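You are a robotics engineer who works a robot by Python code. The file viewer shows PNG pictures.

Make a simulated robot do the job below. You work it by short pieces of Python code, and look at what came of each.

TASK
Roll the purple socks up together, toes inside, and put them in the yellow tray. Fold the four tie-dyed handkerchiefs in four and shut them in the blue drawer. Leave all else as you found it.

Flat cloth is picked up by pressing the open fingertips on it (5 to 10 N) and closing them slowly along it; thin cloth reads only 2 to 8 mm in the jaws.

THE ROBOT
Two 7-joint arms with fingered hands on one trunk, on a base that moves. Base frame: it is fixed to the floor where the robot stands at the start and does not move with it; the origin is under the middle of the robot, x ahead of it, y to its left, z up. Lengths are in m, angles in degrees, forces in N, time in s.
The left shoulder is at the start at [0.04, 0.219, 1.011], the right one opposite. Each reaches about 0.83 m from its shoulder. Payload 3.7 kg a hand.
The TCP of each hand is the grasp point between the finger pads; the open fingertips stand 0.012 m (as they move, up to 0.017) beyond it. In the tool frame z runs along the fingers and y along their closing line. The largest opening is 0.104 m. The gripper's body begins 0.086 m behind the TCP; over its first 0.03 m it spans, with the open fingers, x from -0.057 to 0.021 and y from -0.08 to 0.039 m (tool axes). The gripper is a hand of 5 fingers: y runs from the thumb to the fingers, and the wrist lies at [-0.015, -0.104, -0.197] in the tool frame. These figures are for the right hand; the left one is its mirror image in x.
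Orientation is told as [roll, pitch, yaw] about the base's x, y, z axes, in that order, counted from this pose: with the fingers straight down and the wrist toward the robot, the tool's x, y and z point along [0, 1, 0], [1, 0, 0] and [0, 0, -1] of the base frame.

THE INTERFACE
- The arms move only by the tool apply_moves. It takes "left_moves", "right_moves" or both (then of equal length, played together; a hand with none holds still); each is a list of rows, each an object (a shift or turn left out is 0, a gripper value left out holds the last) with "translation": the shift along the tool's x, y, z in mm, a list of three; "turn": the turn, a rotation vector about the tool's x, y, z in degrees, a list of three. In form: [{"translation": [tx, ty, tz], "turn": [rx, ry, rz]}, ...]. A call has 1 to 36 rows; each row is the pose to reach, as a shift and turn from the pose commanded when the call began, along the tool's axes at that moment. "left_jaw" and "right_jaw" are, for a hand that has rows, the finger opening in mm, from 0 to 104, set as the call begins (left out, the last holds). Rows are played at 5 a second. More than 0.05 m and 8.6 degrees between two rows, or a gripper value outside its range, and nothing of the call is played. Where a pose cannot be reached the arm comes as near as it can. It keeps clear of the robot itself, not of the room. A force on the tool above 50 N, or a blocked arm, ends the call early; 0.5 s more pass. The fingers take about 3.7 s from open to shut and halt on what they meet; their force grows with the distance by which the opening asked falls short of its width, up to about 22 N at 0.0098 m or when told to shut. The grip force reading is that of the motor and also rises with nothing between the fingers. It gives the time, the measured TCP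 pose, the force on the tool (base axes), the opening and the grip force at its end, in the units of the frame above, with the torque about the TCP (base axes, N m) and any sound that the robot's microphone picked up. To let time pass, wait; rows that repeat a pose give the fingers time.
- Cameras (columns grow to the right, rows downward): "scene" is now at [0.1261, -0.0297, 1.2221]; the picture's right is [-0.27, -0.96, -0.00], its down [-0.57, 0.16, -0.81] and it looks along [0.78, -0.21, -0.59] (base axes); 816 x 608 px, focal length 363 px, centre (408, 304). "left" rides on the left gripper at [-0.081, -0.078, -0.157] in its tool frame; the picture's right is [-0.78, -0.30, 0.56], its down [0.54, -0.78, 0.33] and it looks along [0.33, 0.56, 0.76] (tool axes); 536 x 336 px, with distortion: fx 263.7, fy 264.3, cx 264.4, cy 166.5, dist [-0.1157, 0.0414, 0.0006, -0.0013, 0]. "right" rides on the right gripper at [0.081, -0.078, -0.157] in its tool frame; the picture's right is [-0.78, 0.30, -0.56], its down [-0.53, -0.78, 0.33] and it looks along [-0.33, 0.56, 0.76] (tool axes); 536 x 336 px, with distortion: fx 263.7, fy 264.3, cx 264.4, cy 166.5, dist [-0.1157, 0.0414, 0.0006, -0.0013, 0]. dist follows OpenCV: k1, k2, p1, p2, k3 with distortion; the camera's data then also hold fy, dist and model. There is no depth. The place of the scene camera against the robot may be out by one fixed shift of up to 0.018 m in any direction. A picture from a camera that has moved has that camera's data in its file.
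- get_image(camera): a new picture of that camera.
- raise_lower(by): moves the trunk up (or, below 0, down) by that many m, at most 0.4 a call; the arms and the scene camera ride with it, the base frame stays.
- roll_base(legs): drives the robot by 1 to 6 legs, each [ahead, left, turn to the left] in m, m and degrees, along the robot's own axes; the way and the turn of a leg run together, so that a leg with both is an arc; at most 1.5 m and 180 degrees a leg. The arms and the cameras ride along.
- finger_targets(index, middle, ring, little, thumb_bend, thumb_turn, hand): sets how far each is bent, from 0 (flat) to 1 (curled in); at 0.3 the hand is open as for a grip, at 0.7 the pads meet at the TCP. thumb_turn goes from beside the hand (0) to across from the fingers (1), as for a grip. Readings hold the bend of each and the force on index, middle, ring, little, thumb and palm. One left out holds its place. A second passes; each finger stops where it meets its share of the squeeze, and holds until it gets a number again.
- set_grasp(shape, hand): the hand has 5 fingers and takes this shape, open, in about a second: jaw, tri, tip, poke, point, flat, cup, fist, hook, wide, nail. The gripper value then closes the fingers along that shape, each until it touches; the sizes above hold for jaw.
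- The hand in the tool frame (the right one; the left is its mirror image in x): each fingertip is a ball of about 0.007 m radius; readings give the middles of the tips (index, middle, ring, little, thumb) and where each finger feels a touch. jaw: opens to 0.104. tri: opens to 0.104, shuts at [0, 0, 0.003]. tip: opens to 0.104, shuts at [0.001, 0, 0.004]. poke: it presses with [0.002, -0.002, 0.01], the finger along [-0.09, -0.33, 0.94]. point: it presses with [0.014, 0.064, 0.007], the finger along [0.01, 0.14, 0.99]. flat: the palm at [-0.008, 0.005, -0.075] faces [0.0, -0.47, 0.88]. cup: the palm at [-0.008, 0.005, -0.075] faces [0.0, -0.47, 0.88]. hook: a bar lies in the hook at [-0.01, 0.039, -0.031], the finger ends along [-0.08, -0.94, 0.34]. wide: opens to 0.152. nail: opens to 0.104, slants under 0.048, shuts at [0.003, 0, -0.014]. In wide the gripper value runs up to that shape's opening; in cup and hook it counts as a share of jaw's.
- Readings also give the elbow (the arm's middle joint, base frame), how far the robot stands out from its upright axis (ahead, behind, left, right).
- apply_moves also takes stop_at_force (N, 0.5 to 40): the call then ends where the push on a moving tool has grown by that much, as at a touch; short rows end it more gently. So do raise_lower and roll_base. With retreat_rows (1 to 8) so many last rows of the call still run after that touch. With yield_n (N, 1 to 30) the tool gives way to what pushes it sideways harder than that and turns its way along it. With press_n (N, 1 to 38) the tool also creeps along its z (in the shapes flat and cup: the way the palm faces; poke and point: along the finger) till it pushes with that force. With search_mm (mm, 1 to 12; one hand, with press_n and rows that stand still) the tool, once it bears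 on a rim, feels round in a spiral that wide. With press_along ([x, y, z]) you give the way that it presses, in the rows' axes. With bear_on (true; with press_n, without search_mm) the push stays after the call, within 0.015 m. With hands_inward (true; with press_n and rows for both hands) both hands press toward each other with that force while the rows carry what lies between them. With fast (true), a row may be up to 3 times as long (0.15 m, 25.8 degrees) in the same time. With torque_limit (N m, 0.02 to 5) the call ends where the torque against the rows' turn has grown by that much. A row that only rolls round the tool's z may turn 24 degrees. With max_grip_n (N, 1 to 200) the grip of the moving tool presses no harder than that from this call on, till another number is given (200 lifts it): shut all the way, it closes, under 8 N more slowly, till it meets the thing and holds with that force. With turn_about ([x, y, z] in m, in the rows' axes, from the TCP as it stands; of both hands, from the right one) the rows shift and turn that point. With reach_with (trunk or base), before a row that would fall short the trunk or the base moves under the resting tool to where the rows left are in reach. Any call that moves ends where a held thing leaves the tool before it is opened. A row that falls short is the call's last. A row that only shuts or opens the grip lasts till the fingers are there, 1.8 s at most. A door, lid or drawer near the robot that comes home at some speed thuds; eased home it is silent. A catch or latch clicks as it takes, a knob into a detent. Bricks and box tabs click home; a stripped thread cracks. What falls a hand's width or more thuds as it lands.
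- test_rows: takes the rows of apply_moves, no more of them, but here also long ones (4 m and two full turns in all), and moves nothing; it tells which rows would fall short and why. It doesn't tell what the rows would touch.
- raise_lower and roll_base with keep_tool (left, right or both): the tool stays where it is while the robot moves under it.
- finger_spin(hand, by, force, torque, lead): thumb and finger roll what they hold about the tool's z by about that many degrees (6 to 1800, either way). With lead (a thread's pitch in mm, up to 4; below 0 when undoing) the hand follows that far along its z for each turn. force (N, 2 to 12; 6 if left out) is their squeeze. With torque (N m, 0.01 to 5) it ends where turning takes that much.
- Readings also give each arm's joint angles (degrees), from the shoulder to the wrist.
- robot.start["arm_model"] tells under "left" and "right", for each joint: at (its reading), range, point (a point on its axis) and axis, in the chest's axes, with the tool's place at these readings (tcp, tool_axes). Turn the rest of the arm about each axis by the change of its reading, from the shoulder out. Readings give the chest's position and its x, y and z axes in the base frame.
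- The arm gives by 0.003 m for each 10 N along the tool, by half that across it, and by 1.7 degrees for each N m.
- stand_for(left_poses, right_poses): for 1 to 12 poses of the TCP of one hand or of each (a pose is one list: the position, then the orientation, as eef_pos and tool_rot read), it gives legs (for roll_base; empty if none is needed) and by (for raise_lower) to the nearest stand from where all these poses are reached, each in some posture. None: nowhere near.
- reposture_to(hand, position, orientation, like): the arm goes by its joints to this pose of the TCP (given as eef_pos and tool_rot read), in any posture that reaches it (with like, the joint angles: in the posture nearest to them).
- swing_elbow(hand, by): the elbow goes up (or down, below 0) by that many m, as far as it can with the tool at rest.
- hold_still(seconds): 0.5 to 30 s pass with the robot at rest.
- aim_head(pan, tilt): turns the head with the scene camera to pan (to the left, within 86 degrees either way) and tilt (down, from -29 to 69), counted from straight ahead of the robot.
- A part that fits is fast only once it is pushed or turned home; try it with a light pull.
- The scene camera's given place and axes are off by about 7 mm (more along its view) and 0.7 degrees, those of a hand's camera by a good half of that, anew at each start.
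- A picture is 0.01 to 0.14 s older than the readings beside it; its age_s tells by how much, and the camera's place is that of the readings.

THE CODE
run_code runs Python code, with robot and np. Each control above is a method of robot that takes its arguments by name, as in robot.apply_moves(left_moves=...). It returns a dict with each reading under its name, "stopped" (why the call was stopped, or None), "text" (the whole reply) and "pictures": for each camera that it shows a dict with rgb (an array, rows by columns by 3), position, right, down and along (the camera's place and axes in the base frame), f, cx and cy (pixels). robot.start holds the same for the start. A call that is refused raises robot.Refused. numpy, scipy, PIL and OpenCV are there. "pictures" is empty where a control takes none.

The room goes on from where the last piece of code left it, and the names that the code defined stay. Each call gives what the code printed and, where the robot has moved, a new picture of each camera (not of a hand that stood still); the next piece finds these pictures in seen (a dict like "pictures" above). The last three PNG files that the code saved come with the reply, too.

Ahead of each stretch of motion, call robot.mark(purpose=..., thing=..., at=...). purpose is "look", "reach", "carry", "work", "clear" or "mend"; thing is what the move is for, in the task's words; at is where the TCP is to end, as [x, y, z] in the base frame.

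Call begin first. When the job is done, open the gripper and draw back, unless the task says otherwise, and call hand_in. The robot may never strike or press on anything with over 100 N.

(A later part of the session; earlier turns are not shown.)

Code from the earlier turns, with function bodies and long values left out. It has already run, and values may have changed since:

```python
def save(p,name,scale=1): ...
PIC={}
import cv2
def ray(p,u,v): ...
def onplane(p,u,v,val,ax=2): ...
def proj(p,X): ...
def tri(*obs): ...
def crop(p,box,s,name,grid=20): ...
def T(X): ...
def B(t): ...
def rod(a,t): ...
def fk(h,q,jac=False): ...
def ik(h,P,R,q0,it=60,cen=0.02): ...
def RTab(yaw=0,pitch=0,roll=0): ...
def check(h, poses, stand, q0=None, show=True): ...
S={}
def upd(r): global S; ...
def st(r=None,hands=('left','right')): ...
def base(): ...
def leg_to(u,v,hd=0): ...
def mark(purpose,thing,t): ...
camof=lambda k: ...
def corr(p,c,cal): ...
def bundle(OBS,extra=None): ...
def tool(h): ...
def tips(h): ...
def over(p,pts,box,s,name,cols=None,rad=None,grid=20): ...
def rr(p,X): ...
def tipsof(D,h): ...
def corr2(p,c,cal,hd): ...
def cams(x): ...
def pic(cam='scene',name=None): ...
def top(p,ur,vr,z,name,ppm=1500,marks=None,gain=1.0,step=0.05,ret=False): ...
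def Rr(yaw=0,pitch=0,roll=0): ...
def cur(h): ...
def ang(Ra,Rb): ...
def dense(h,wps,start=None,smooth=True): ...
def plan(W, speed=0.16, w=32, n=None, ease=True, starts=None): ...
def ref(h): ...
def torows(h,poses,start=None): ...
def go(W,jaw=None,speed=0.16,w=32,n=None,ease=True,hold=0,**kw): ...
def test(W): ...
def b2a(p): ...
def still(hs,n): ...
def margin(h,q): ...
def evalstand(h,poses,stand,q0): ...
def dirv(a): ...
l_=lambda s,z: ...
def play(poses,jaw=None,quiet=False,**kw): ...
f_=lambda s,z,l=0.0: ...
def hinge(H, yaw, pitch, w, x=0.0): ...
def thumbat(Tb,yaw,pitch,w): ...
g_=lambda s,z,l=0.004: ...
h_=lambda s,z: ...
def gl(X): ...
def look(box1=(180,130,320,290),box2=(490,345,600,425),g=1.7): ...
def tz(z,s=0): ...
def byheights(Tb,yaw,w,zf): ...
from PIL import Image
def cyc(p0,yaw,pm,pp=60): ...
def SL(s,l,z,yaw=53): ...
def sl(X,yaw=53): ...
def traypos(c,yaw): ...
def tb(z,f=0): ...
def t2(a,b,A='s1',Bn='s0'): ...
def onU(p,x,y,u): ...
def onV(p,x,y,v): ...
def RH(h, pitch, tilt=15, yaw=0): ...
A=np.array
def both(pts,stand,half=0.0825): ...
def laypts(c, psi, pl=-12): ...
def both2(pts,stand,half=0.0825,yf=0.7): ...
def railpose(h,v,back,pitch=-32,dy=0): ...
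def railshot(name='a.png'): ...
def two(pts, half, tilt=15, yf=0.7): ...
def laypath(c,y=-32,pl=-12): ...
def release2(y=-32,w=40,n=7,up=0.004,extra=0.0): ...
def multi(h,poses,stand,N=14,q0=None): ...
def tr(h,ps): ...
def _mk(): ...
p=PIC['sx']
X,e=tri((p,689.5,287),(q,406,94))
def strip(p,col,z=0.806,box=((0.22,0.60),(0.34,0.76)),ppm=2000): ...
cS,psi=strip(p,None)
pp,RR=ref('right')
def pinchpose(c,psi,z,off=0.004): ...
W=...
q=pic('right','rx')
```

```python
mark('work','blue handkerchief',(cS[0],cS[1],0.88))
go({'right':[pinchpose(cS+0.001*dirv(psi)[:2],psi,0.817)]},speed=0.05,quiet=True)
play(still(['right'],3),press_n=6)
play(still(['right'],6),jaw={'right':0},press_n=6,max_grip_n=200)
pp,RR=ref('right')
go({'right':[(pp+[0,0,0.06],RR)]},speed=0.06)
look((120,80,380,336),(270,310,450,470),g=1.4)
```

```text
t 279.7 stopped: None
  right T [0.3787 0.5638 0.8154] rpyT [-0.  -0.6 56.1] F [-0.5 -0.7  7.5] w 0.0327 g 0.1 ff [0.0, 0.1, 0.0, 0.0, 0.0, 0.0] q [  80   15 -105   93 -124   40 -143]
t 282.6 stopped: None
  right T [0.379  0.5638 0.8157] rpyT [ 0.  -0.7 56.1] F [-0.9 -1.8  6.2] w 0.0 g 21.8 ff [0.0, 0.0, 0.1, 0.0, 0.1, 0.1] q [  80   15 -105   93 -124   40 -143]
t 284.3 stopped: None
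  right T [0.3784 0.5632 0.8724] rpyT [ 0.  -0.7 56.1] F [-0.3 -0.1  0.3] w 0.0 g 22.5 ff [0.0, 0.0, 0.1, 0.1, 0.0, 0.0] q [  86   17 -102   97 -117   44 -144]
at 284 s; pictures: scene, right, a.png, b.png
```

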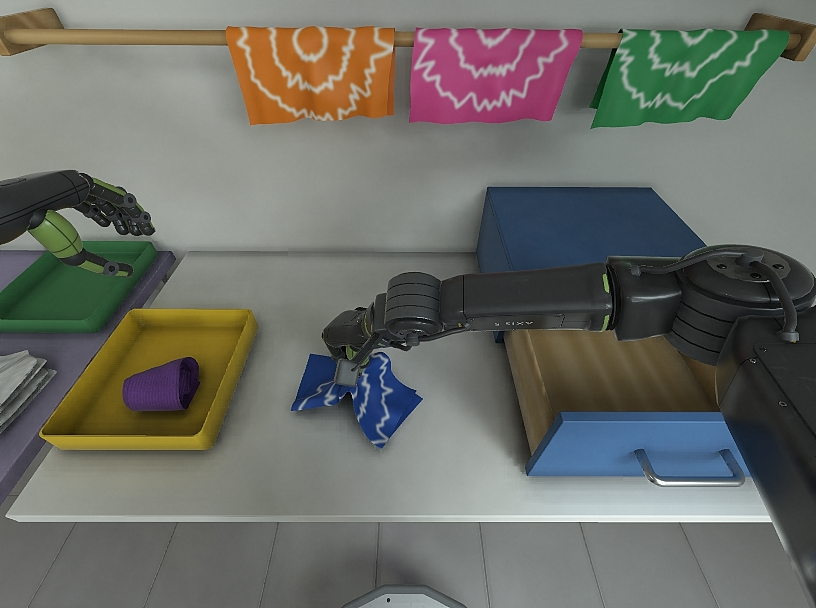

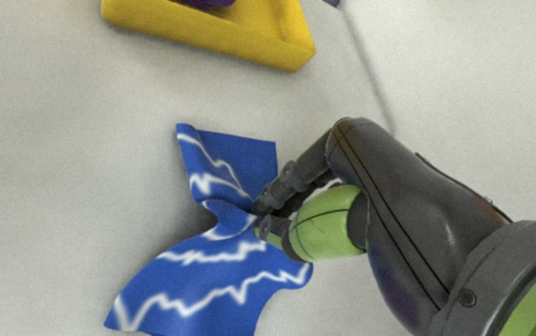

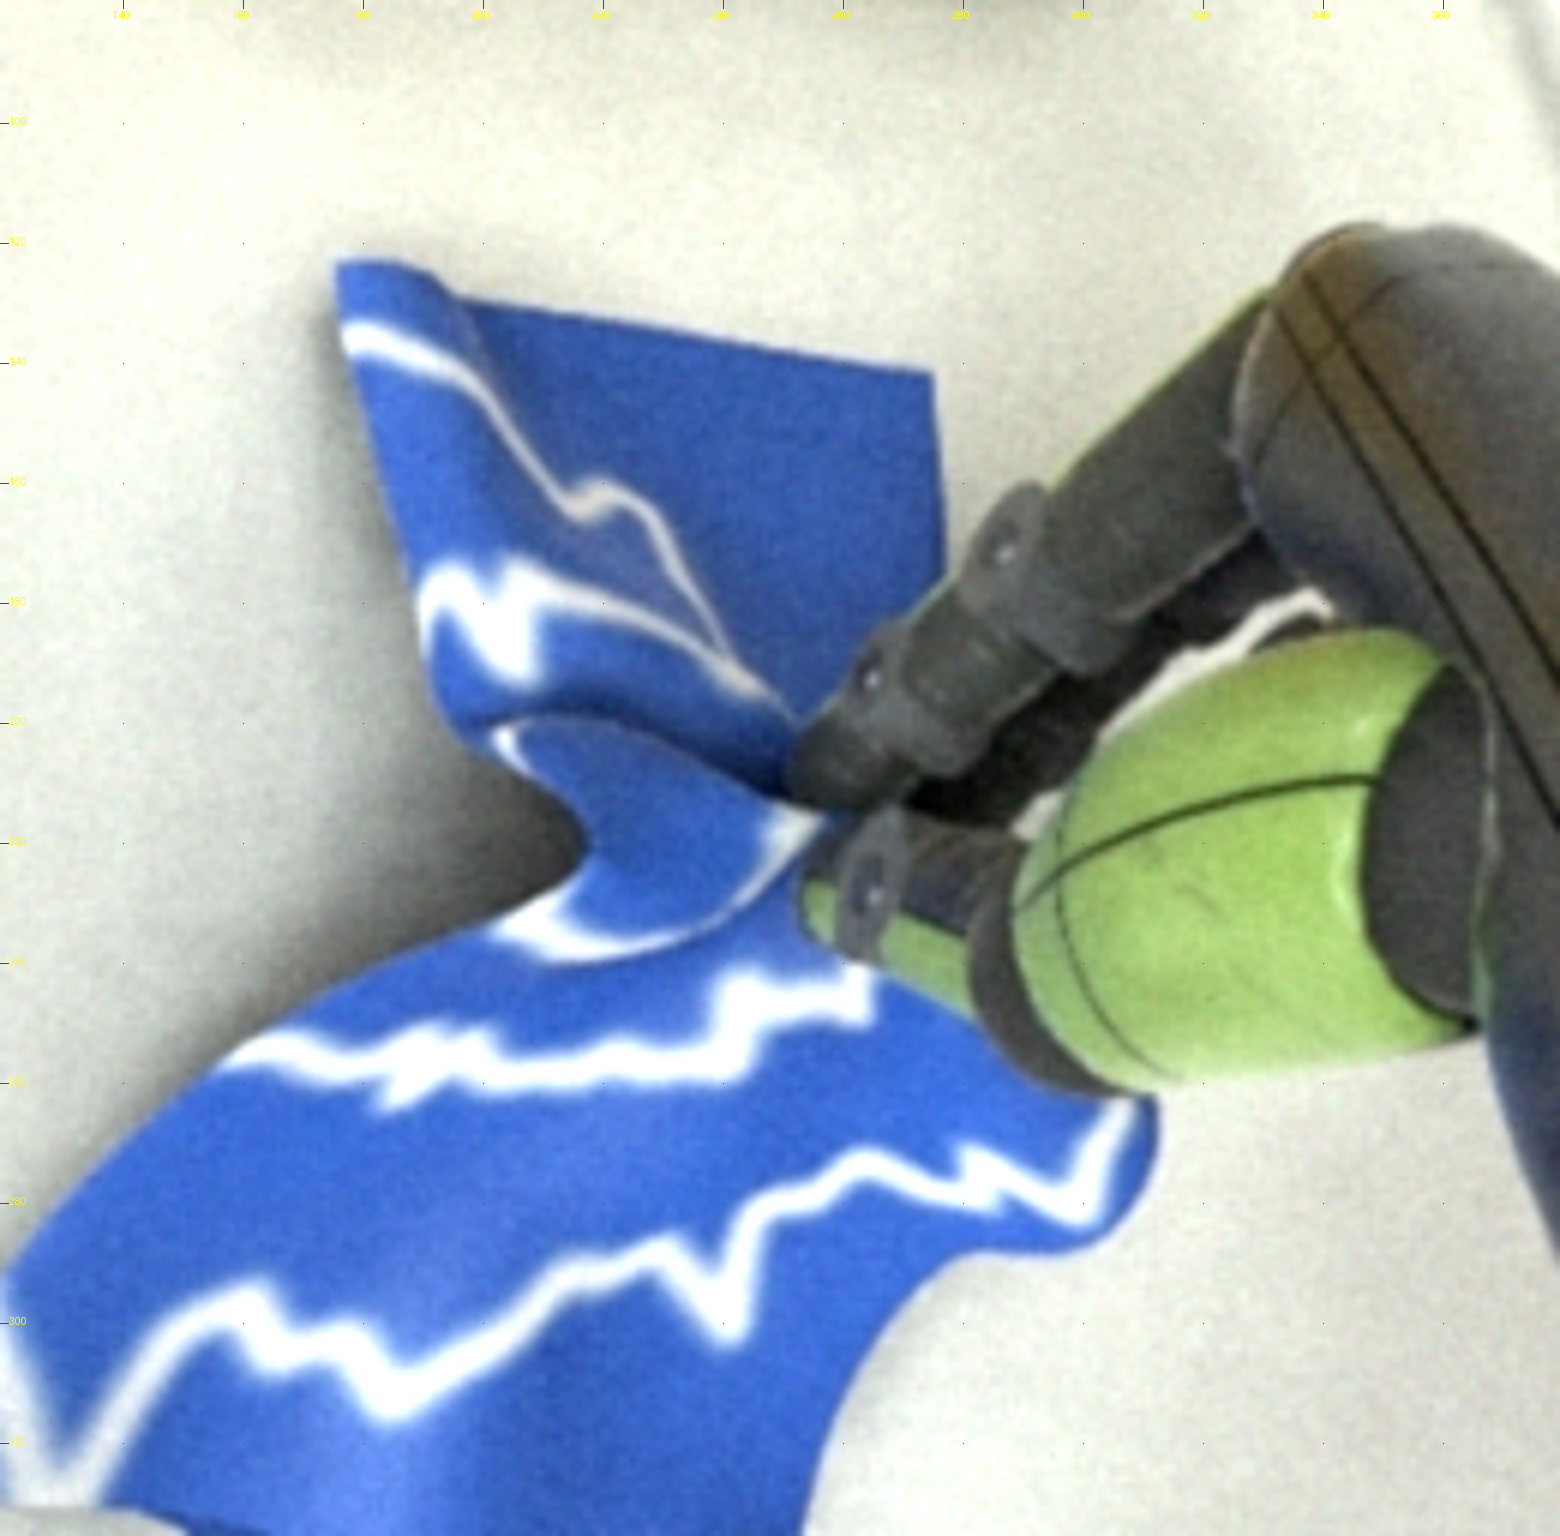

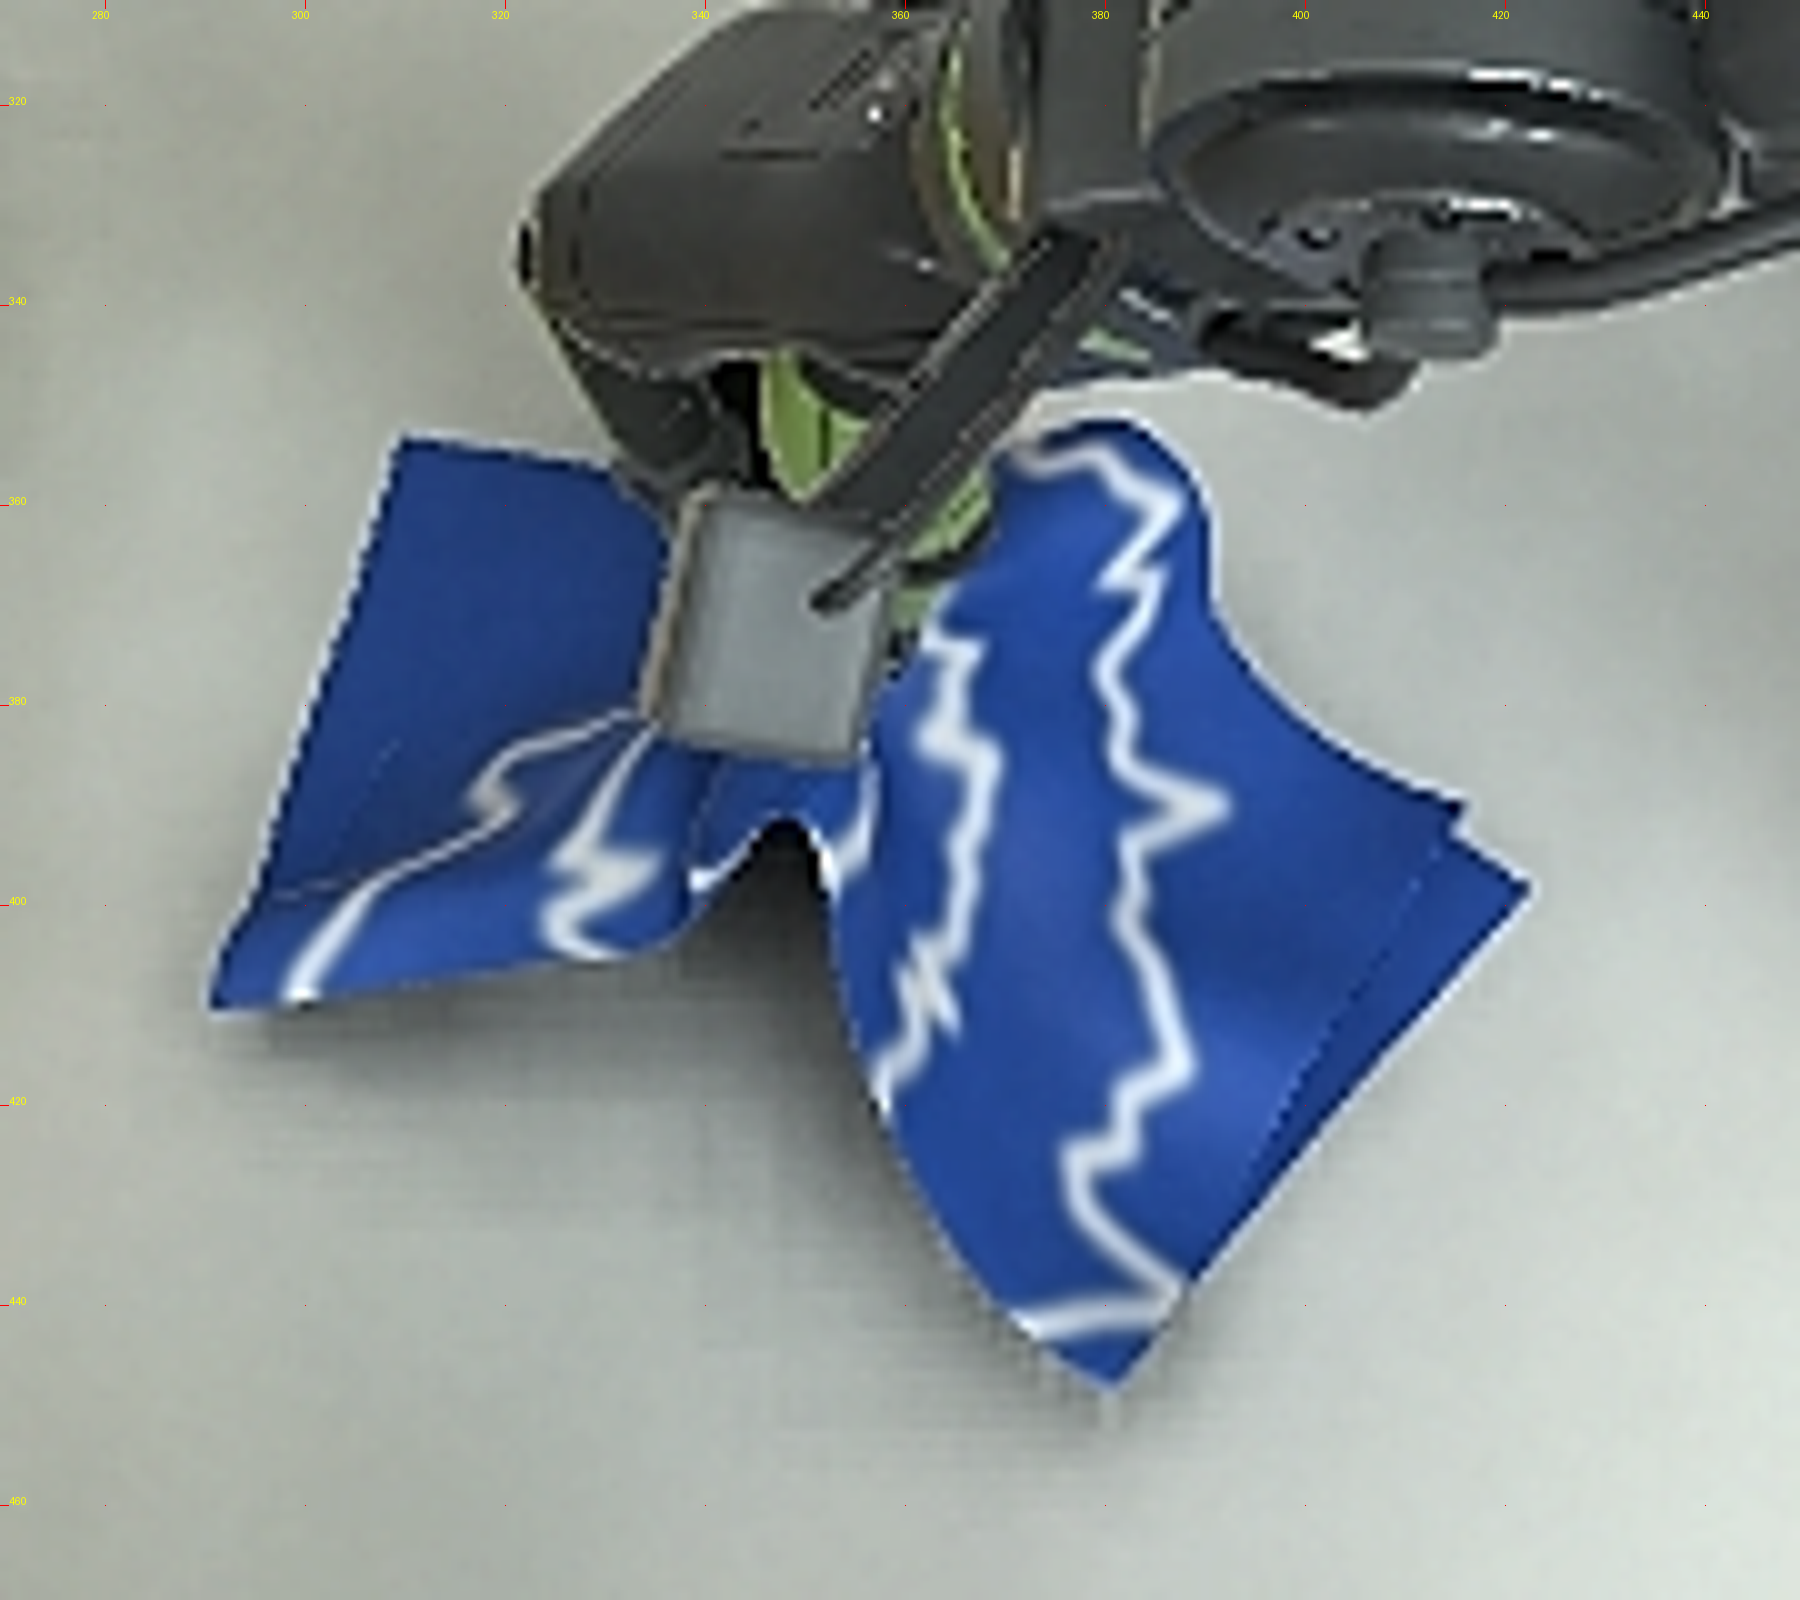

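```python
mark('carry','blue handkerchief',(0.385,0.54,0.97))
pp,RR=ref('right')
go({'right':[(pp+[0,0,0.05],RR),((0.39,0.535,0.975),Rr(45,0))]},speed=0.09)
look((100,100,380,336),(290,270,470,430),g=1.4)
q=pic('left','lx');q2=dict(q);q2['rgb']=np.clip(q['rgb']*1.7,0,255).astype(np.uint8);crop(q2,(380,60,536,336),5,'c.png')
```

```text
t 286.1 stopped: None
  right T [0.3893 0.5349 0.9723] rpyT [ 0.1 -0.1 45.3] F [-0.4  0.3  0. ] w 0.0 g 22.4 ff [0.0, 0.1, 0.0, 0.0, 0.1, 0.0] q [  97   21  -96  103 -110   56 -135]
at 287 s; pictures: scene, right, a.png, b.png, c.png
```

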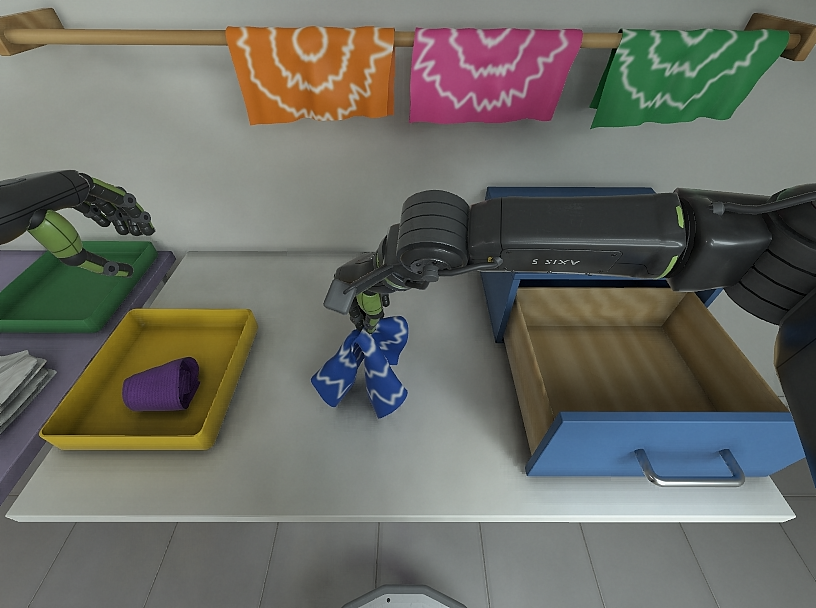

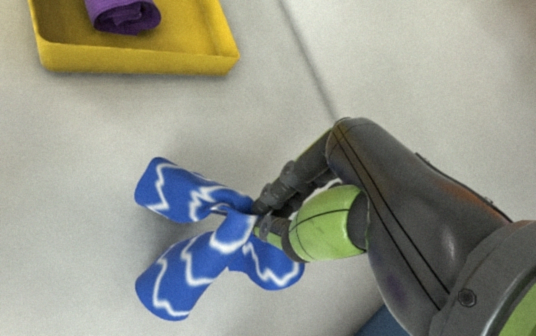

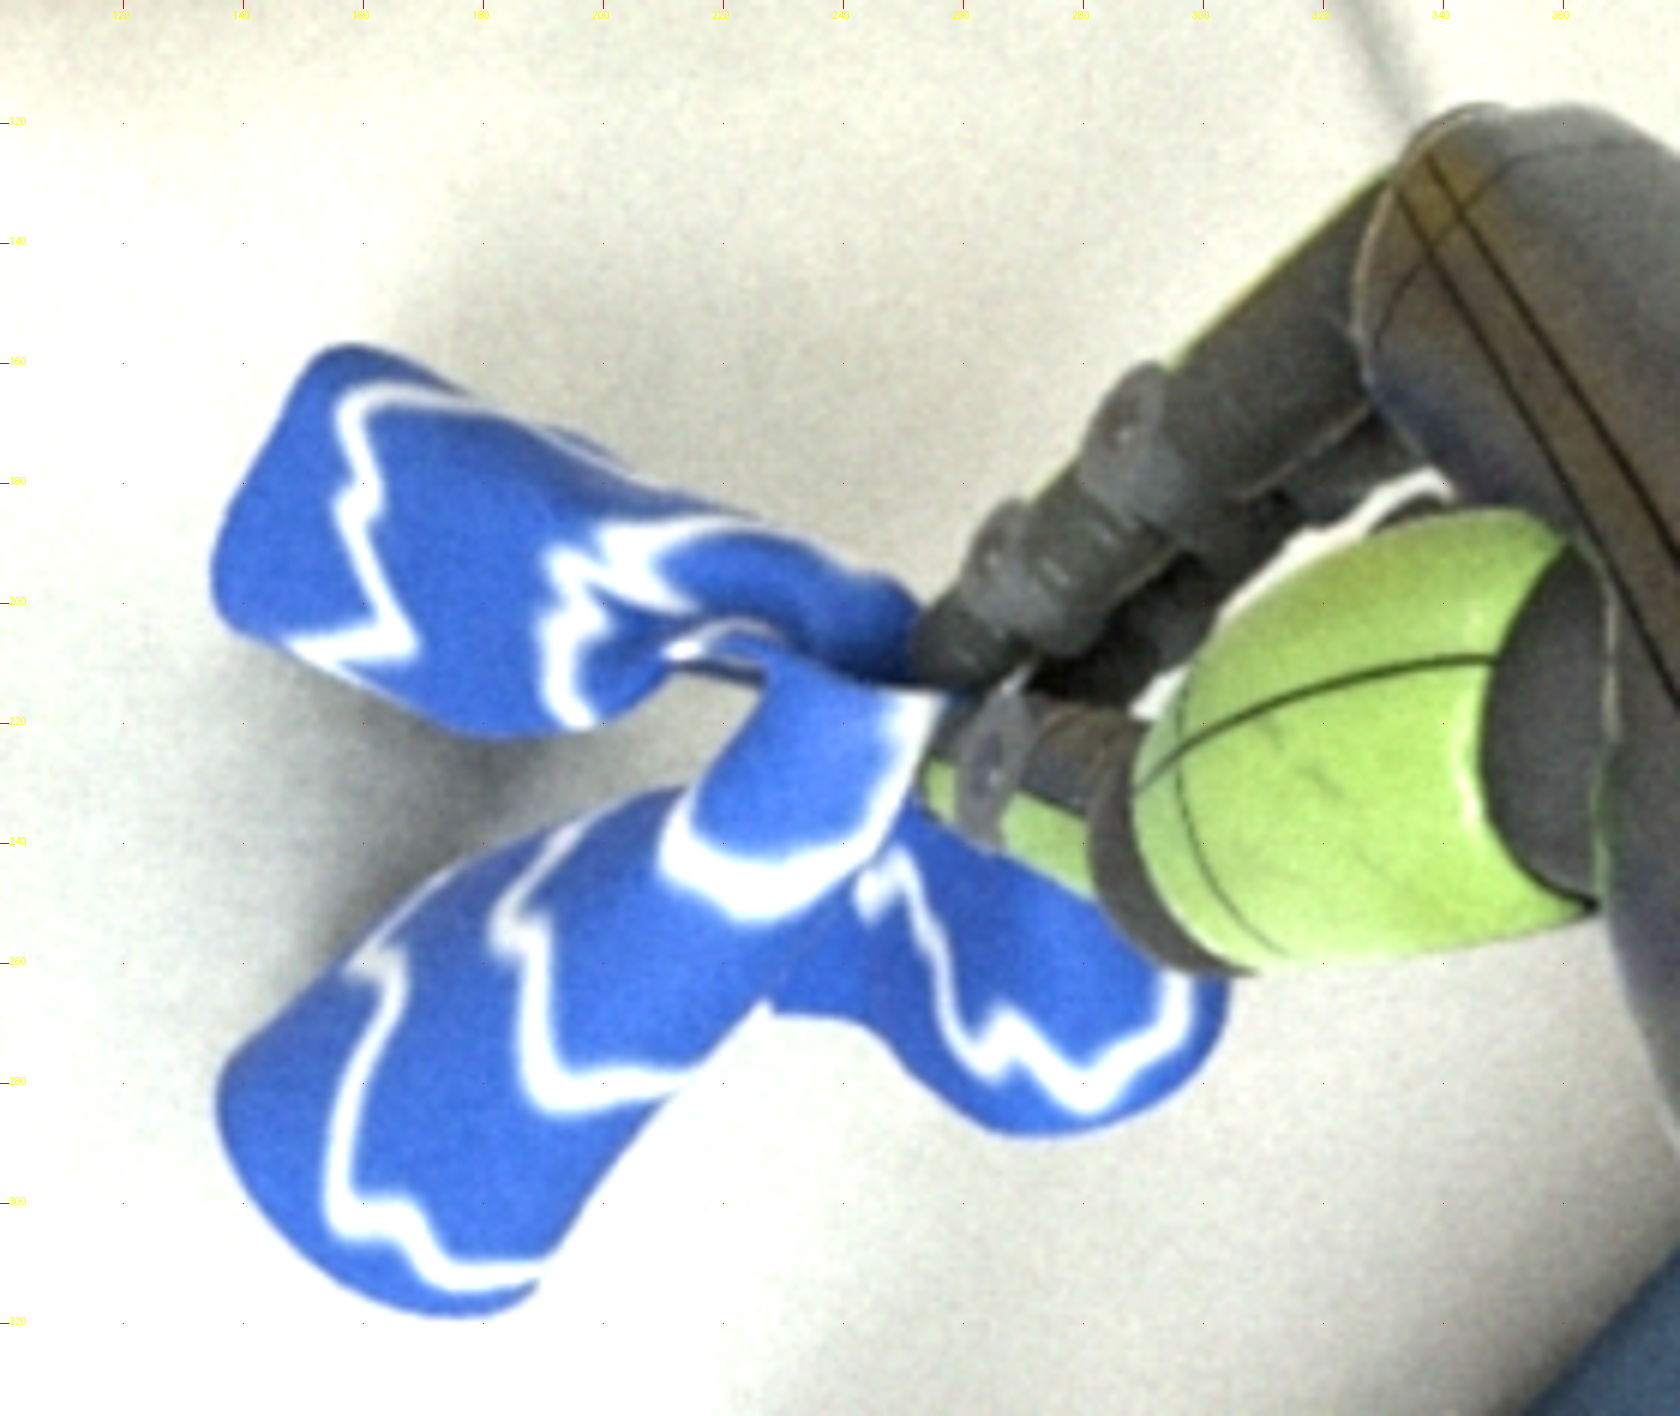

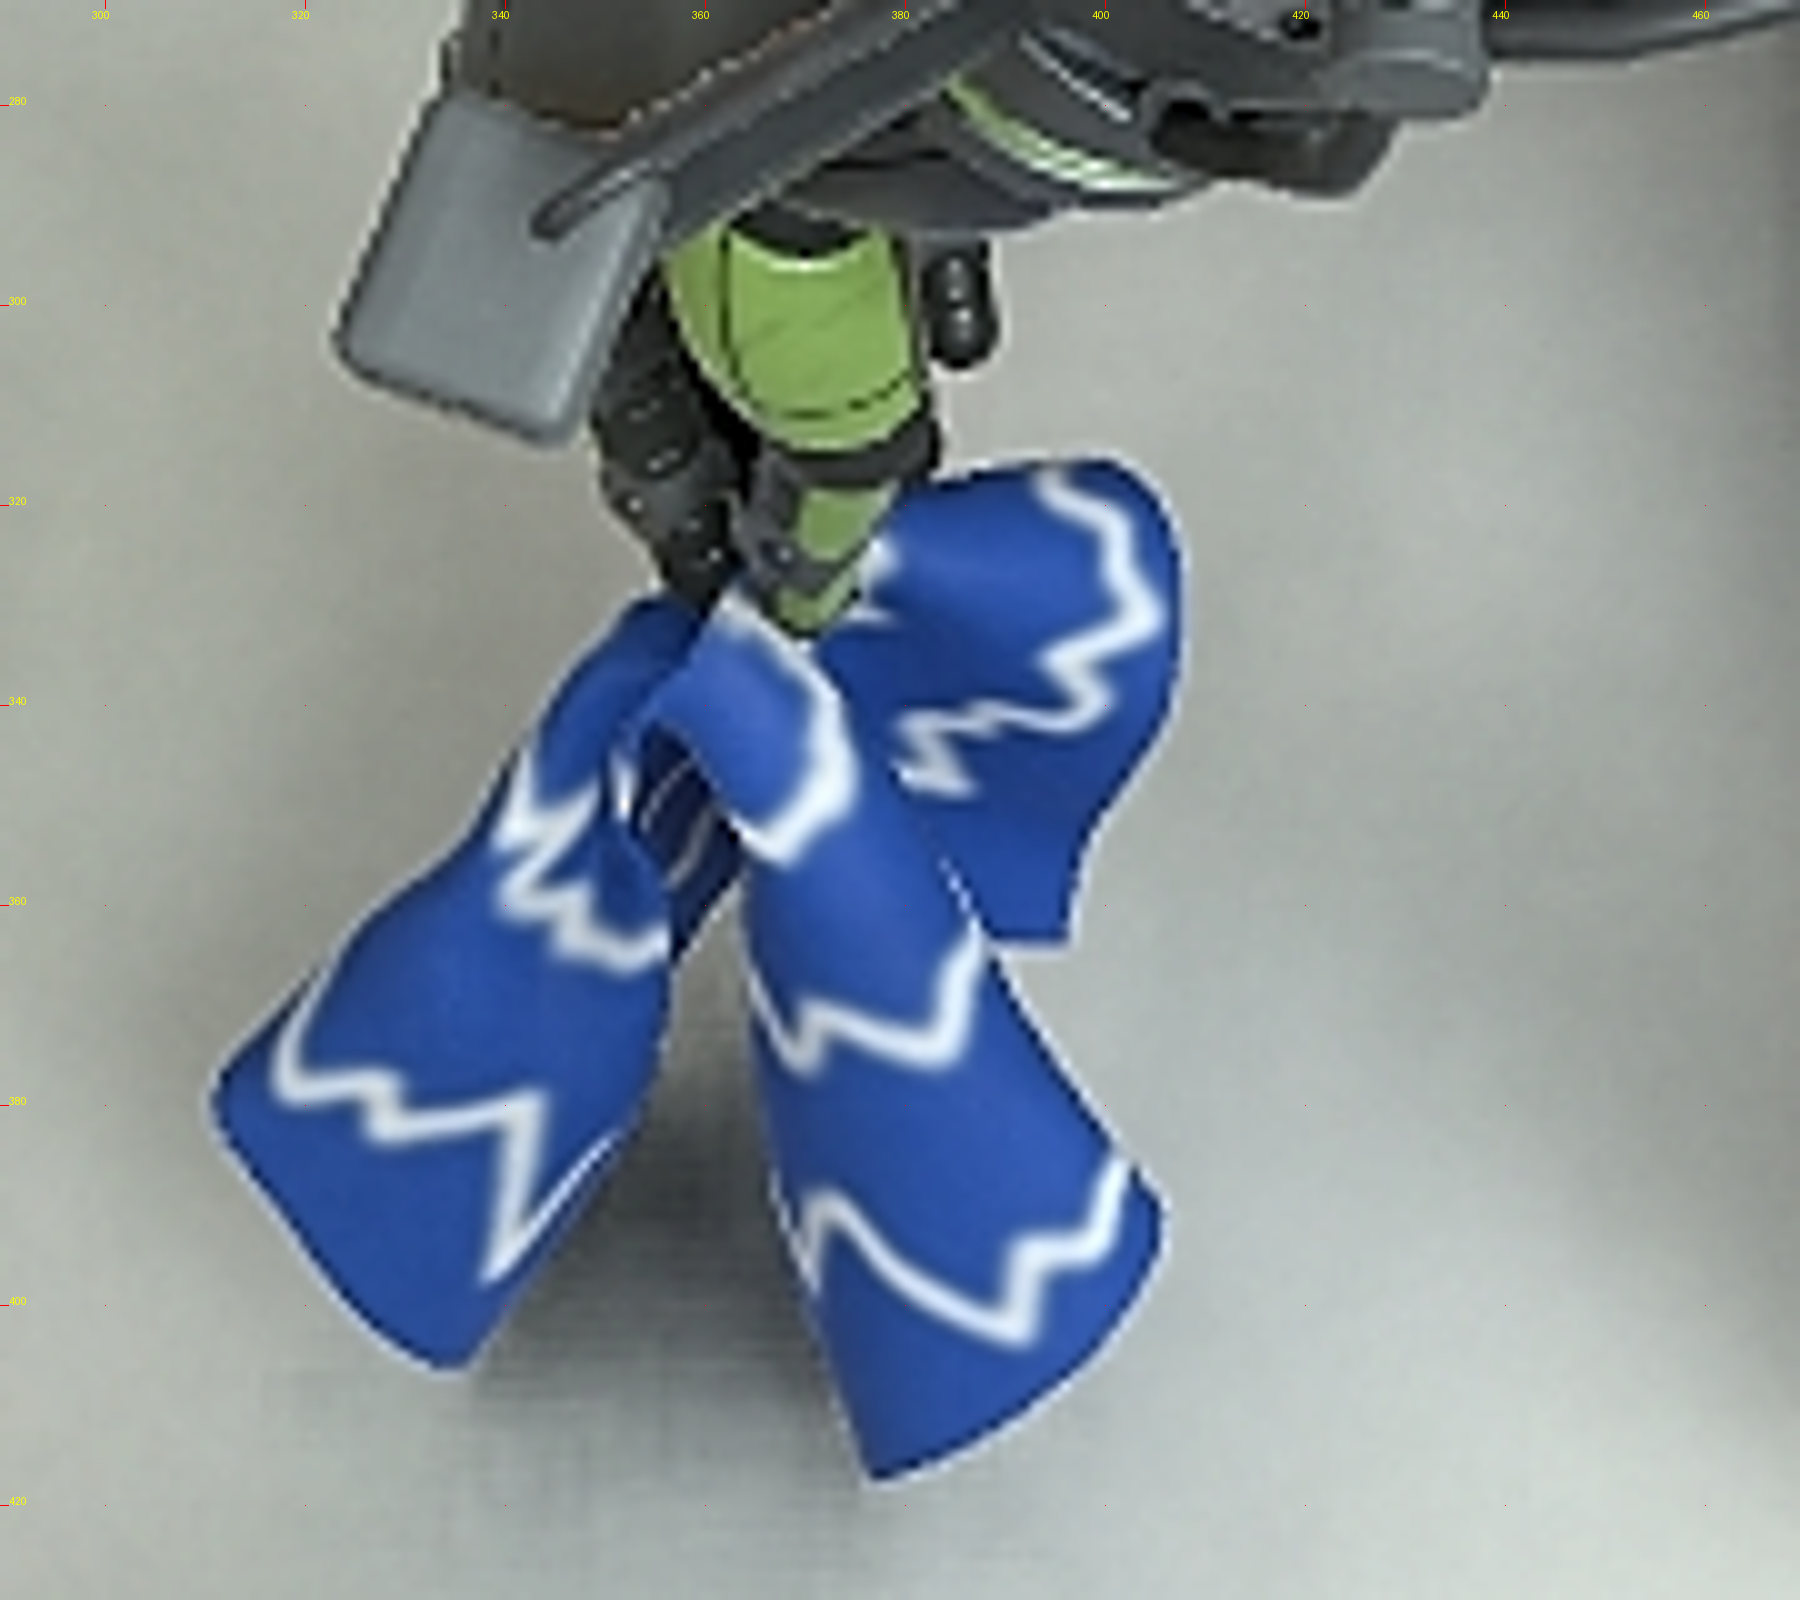

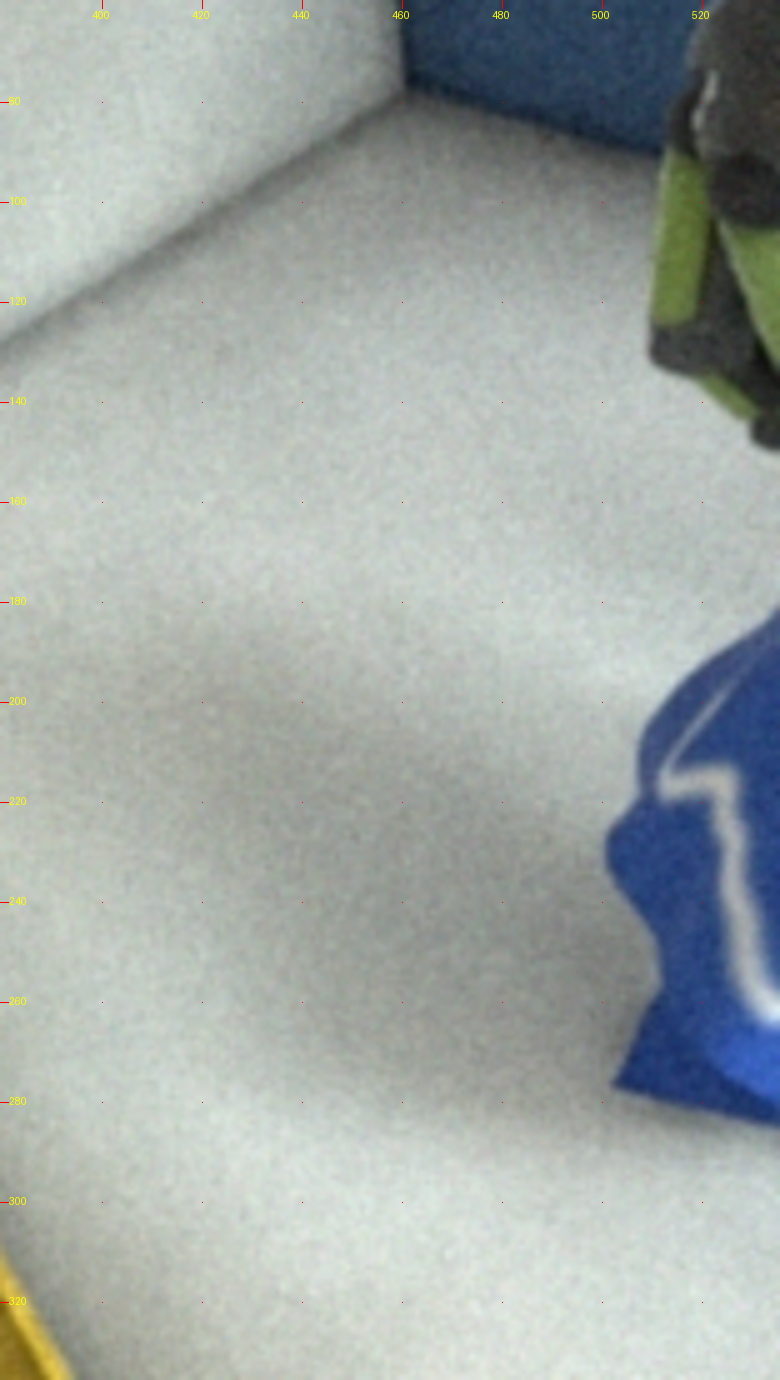

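```python
o,dd=ray(PIC['lx'],502,276);o=T(o);dd=T(dd)
for z in(0.90,0.87,0.85,0.83,0.805): print(np.round(o+dd*(z-o[2])/dd[2],3))
for a,b in[((377,417),(175,320)),((335,406),(137,203)),((310,379),(156,157)),((396,364),(228,268))]:
    X,e=tri((PIC['sx'],*a),(PIC['rx'],*b));print(T(X),e)
q=PIC['lx'];q2=dict(q);q2['rgb']=np.clip(q['rgb']*2.6,0,255).astype(np.uint8);crop(q2,(470,160,536,310),9,'c.png')
```

```text
[0.347 0.645 0.9  ]
[0.356 0.634 0.87 ]
[0.362 0.627 0.85 ]
[0.368 0.62  0.83 ]
[0.375 0.611 0.805]
[0.3072 0.4989 0.8865] [0.0269, 0.0269]
[0.34   0.594  0.8142] [0.0015, 0.0015]
[0.3591 0.6281 0.8655] [0.0002, 0.0002]
[0.4115 0.4922 0.8334] [0.0007, 0.0007]
at 287 s; pictures: c.png
```

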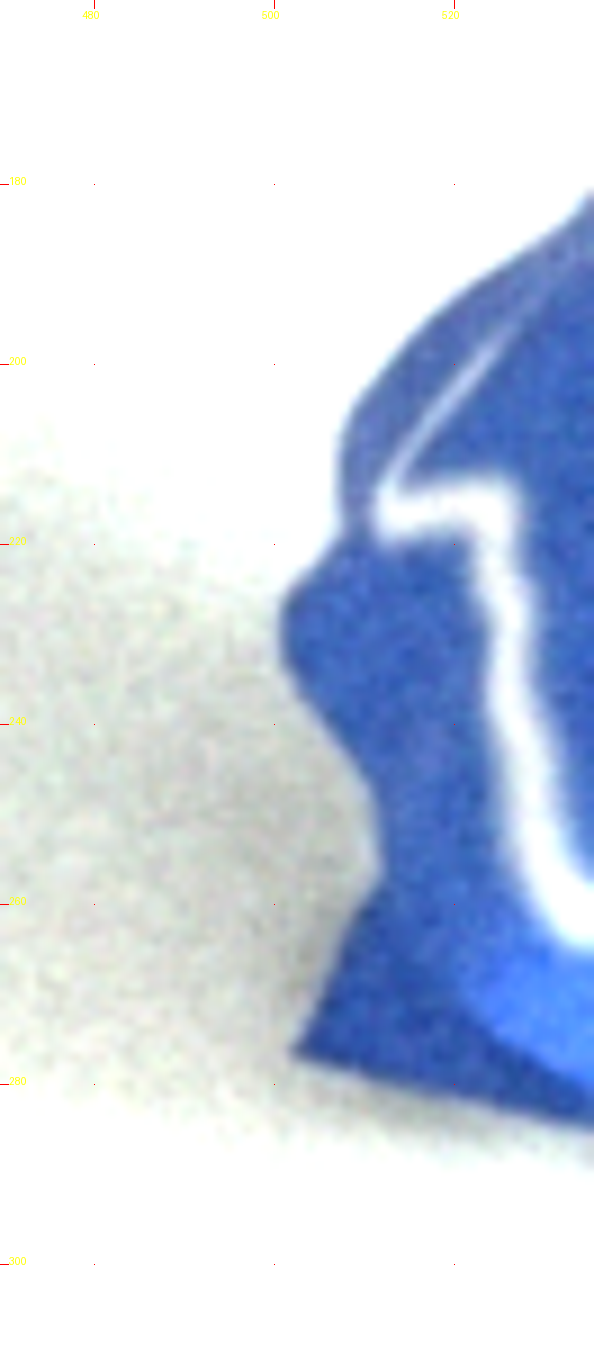

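```python
st()
```

```text
t 286.1 stopped: None
  left T [0.3893 0.7986 1.1008] rpyT [ -9.9 -21.9  -6. ] F [-0.1 -0.3  0. ] w 0.04 g 0.0 ff [0.0, 0.1, 0.1, 0.0, 0.1, 0.0] q [  70   89  -53  124 -105   49 -142]
  right T [0.3893 0.5349 0.9723] rpyT [ 0.1 -0.1 45.3] F [-0.4  0.3  0. ] w 0.0 g 22.4 ff [0.0, 0.1, 0.0, 0.0, 0.1, 0.0] q [  97   21  -96  103 -110   56 -135]
at 287 s; pictures: none, as the robot has not moved
```

```python
st()
p=pic('scene','sx');q=pic('right','rx');l=pic('left','lx')
Image.fromarray(p['rgb']).save('a.png')
Image.fromarray(np.clip(q['rgb']*1.3,0,255).astype(np.uint8)).resize((1072,672),Image.BICUBIC).save('b.png')
Image.fromarray(np.clip(l['rgb']*1.3,0,255).astype(np.uint8)).resize((1072,672),Image.BICUBIC).save('c.png')
```

```text
t 286.1 stopped: None
  left T [0.3893 0.7986 1.1008] rpyT [ -9.9 -21.9  -6. ] F [-0.1 -0.3  0. ] w 0.04 g 0.0 ff [0.0, 0.1, 0.1, 0.0, 0.1, 0.0] q [  70   89  -53  124 -105   49 -142]
  right T [0.3893 0.5349 0.9723] rpyT [ 0.1 -0.1 45.3] F [-0.4  0.3  0. ] w 0.0 g 22.4 ff [0.0, 0.1, 0.0, 0.0, 0.1, 0.0] q [  97   21  -96  103 -110   56 -135]
at 287 s; pictures: a.png, b.png, c.png
```

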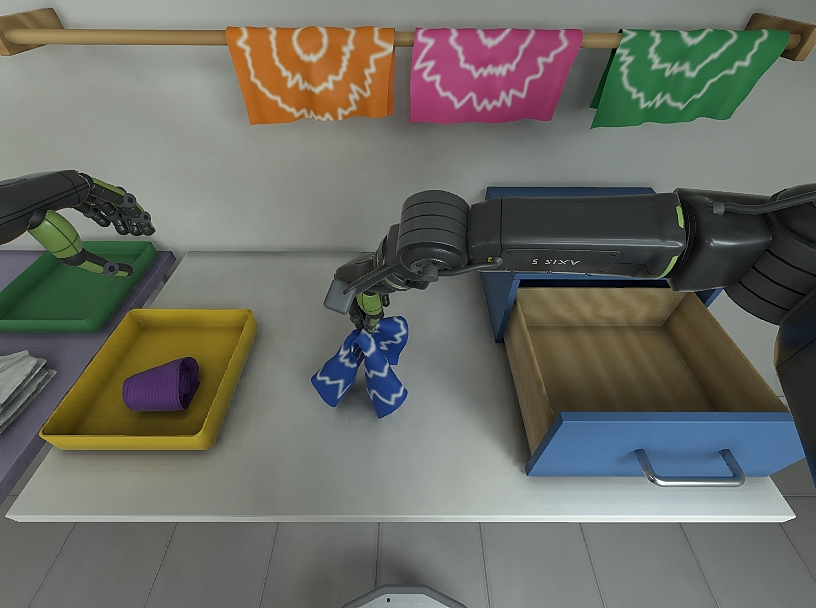

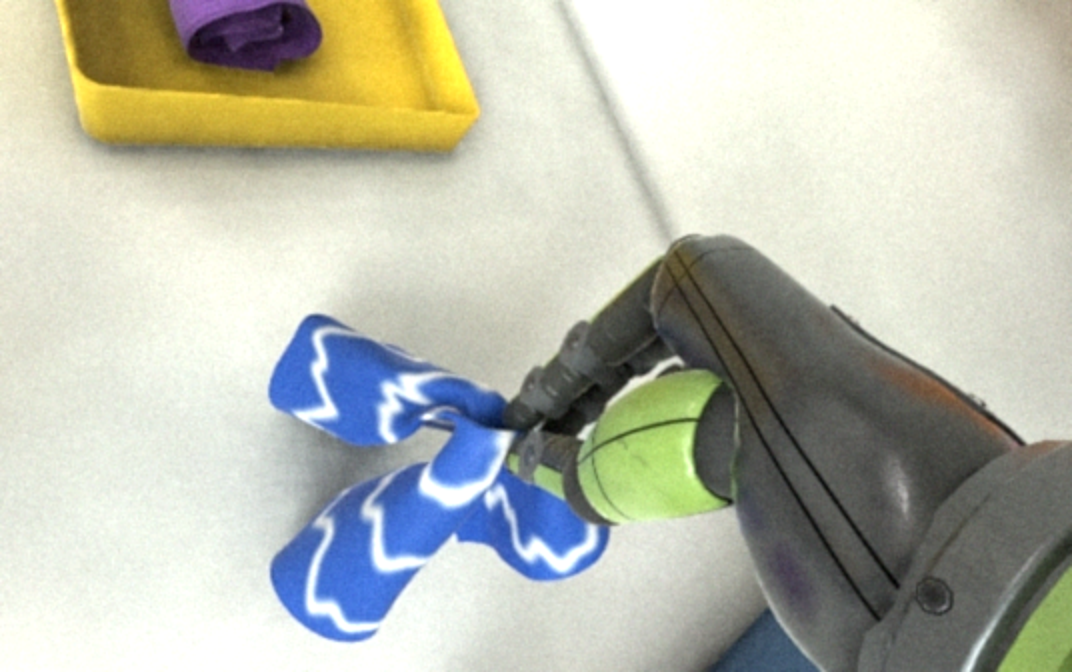

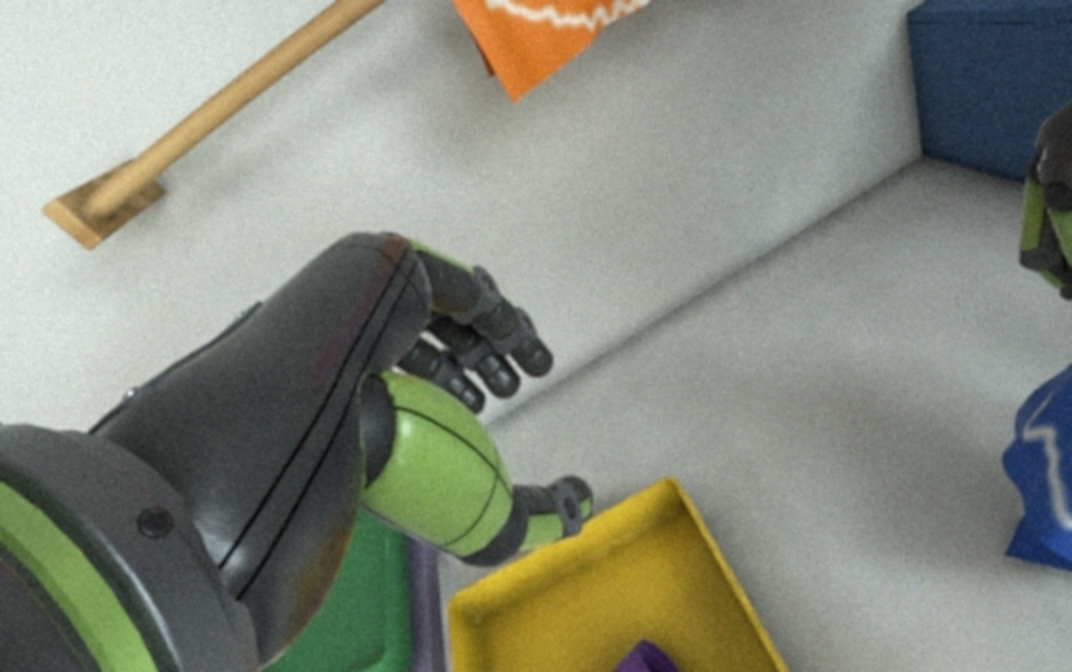

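```python
look((115,140,320,336),(295,295,425,430),1.5)
crop(dict(rgb=np.clip(PIC['lx']['rgb']*1.5,0,255).astype(np.uint8)),(456,130,536,300),6,'c.png')
```

```text
at 287 s; pictures: a.png, b.png, c.png
```

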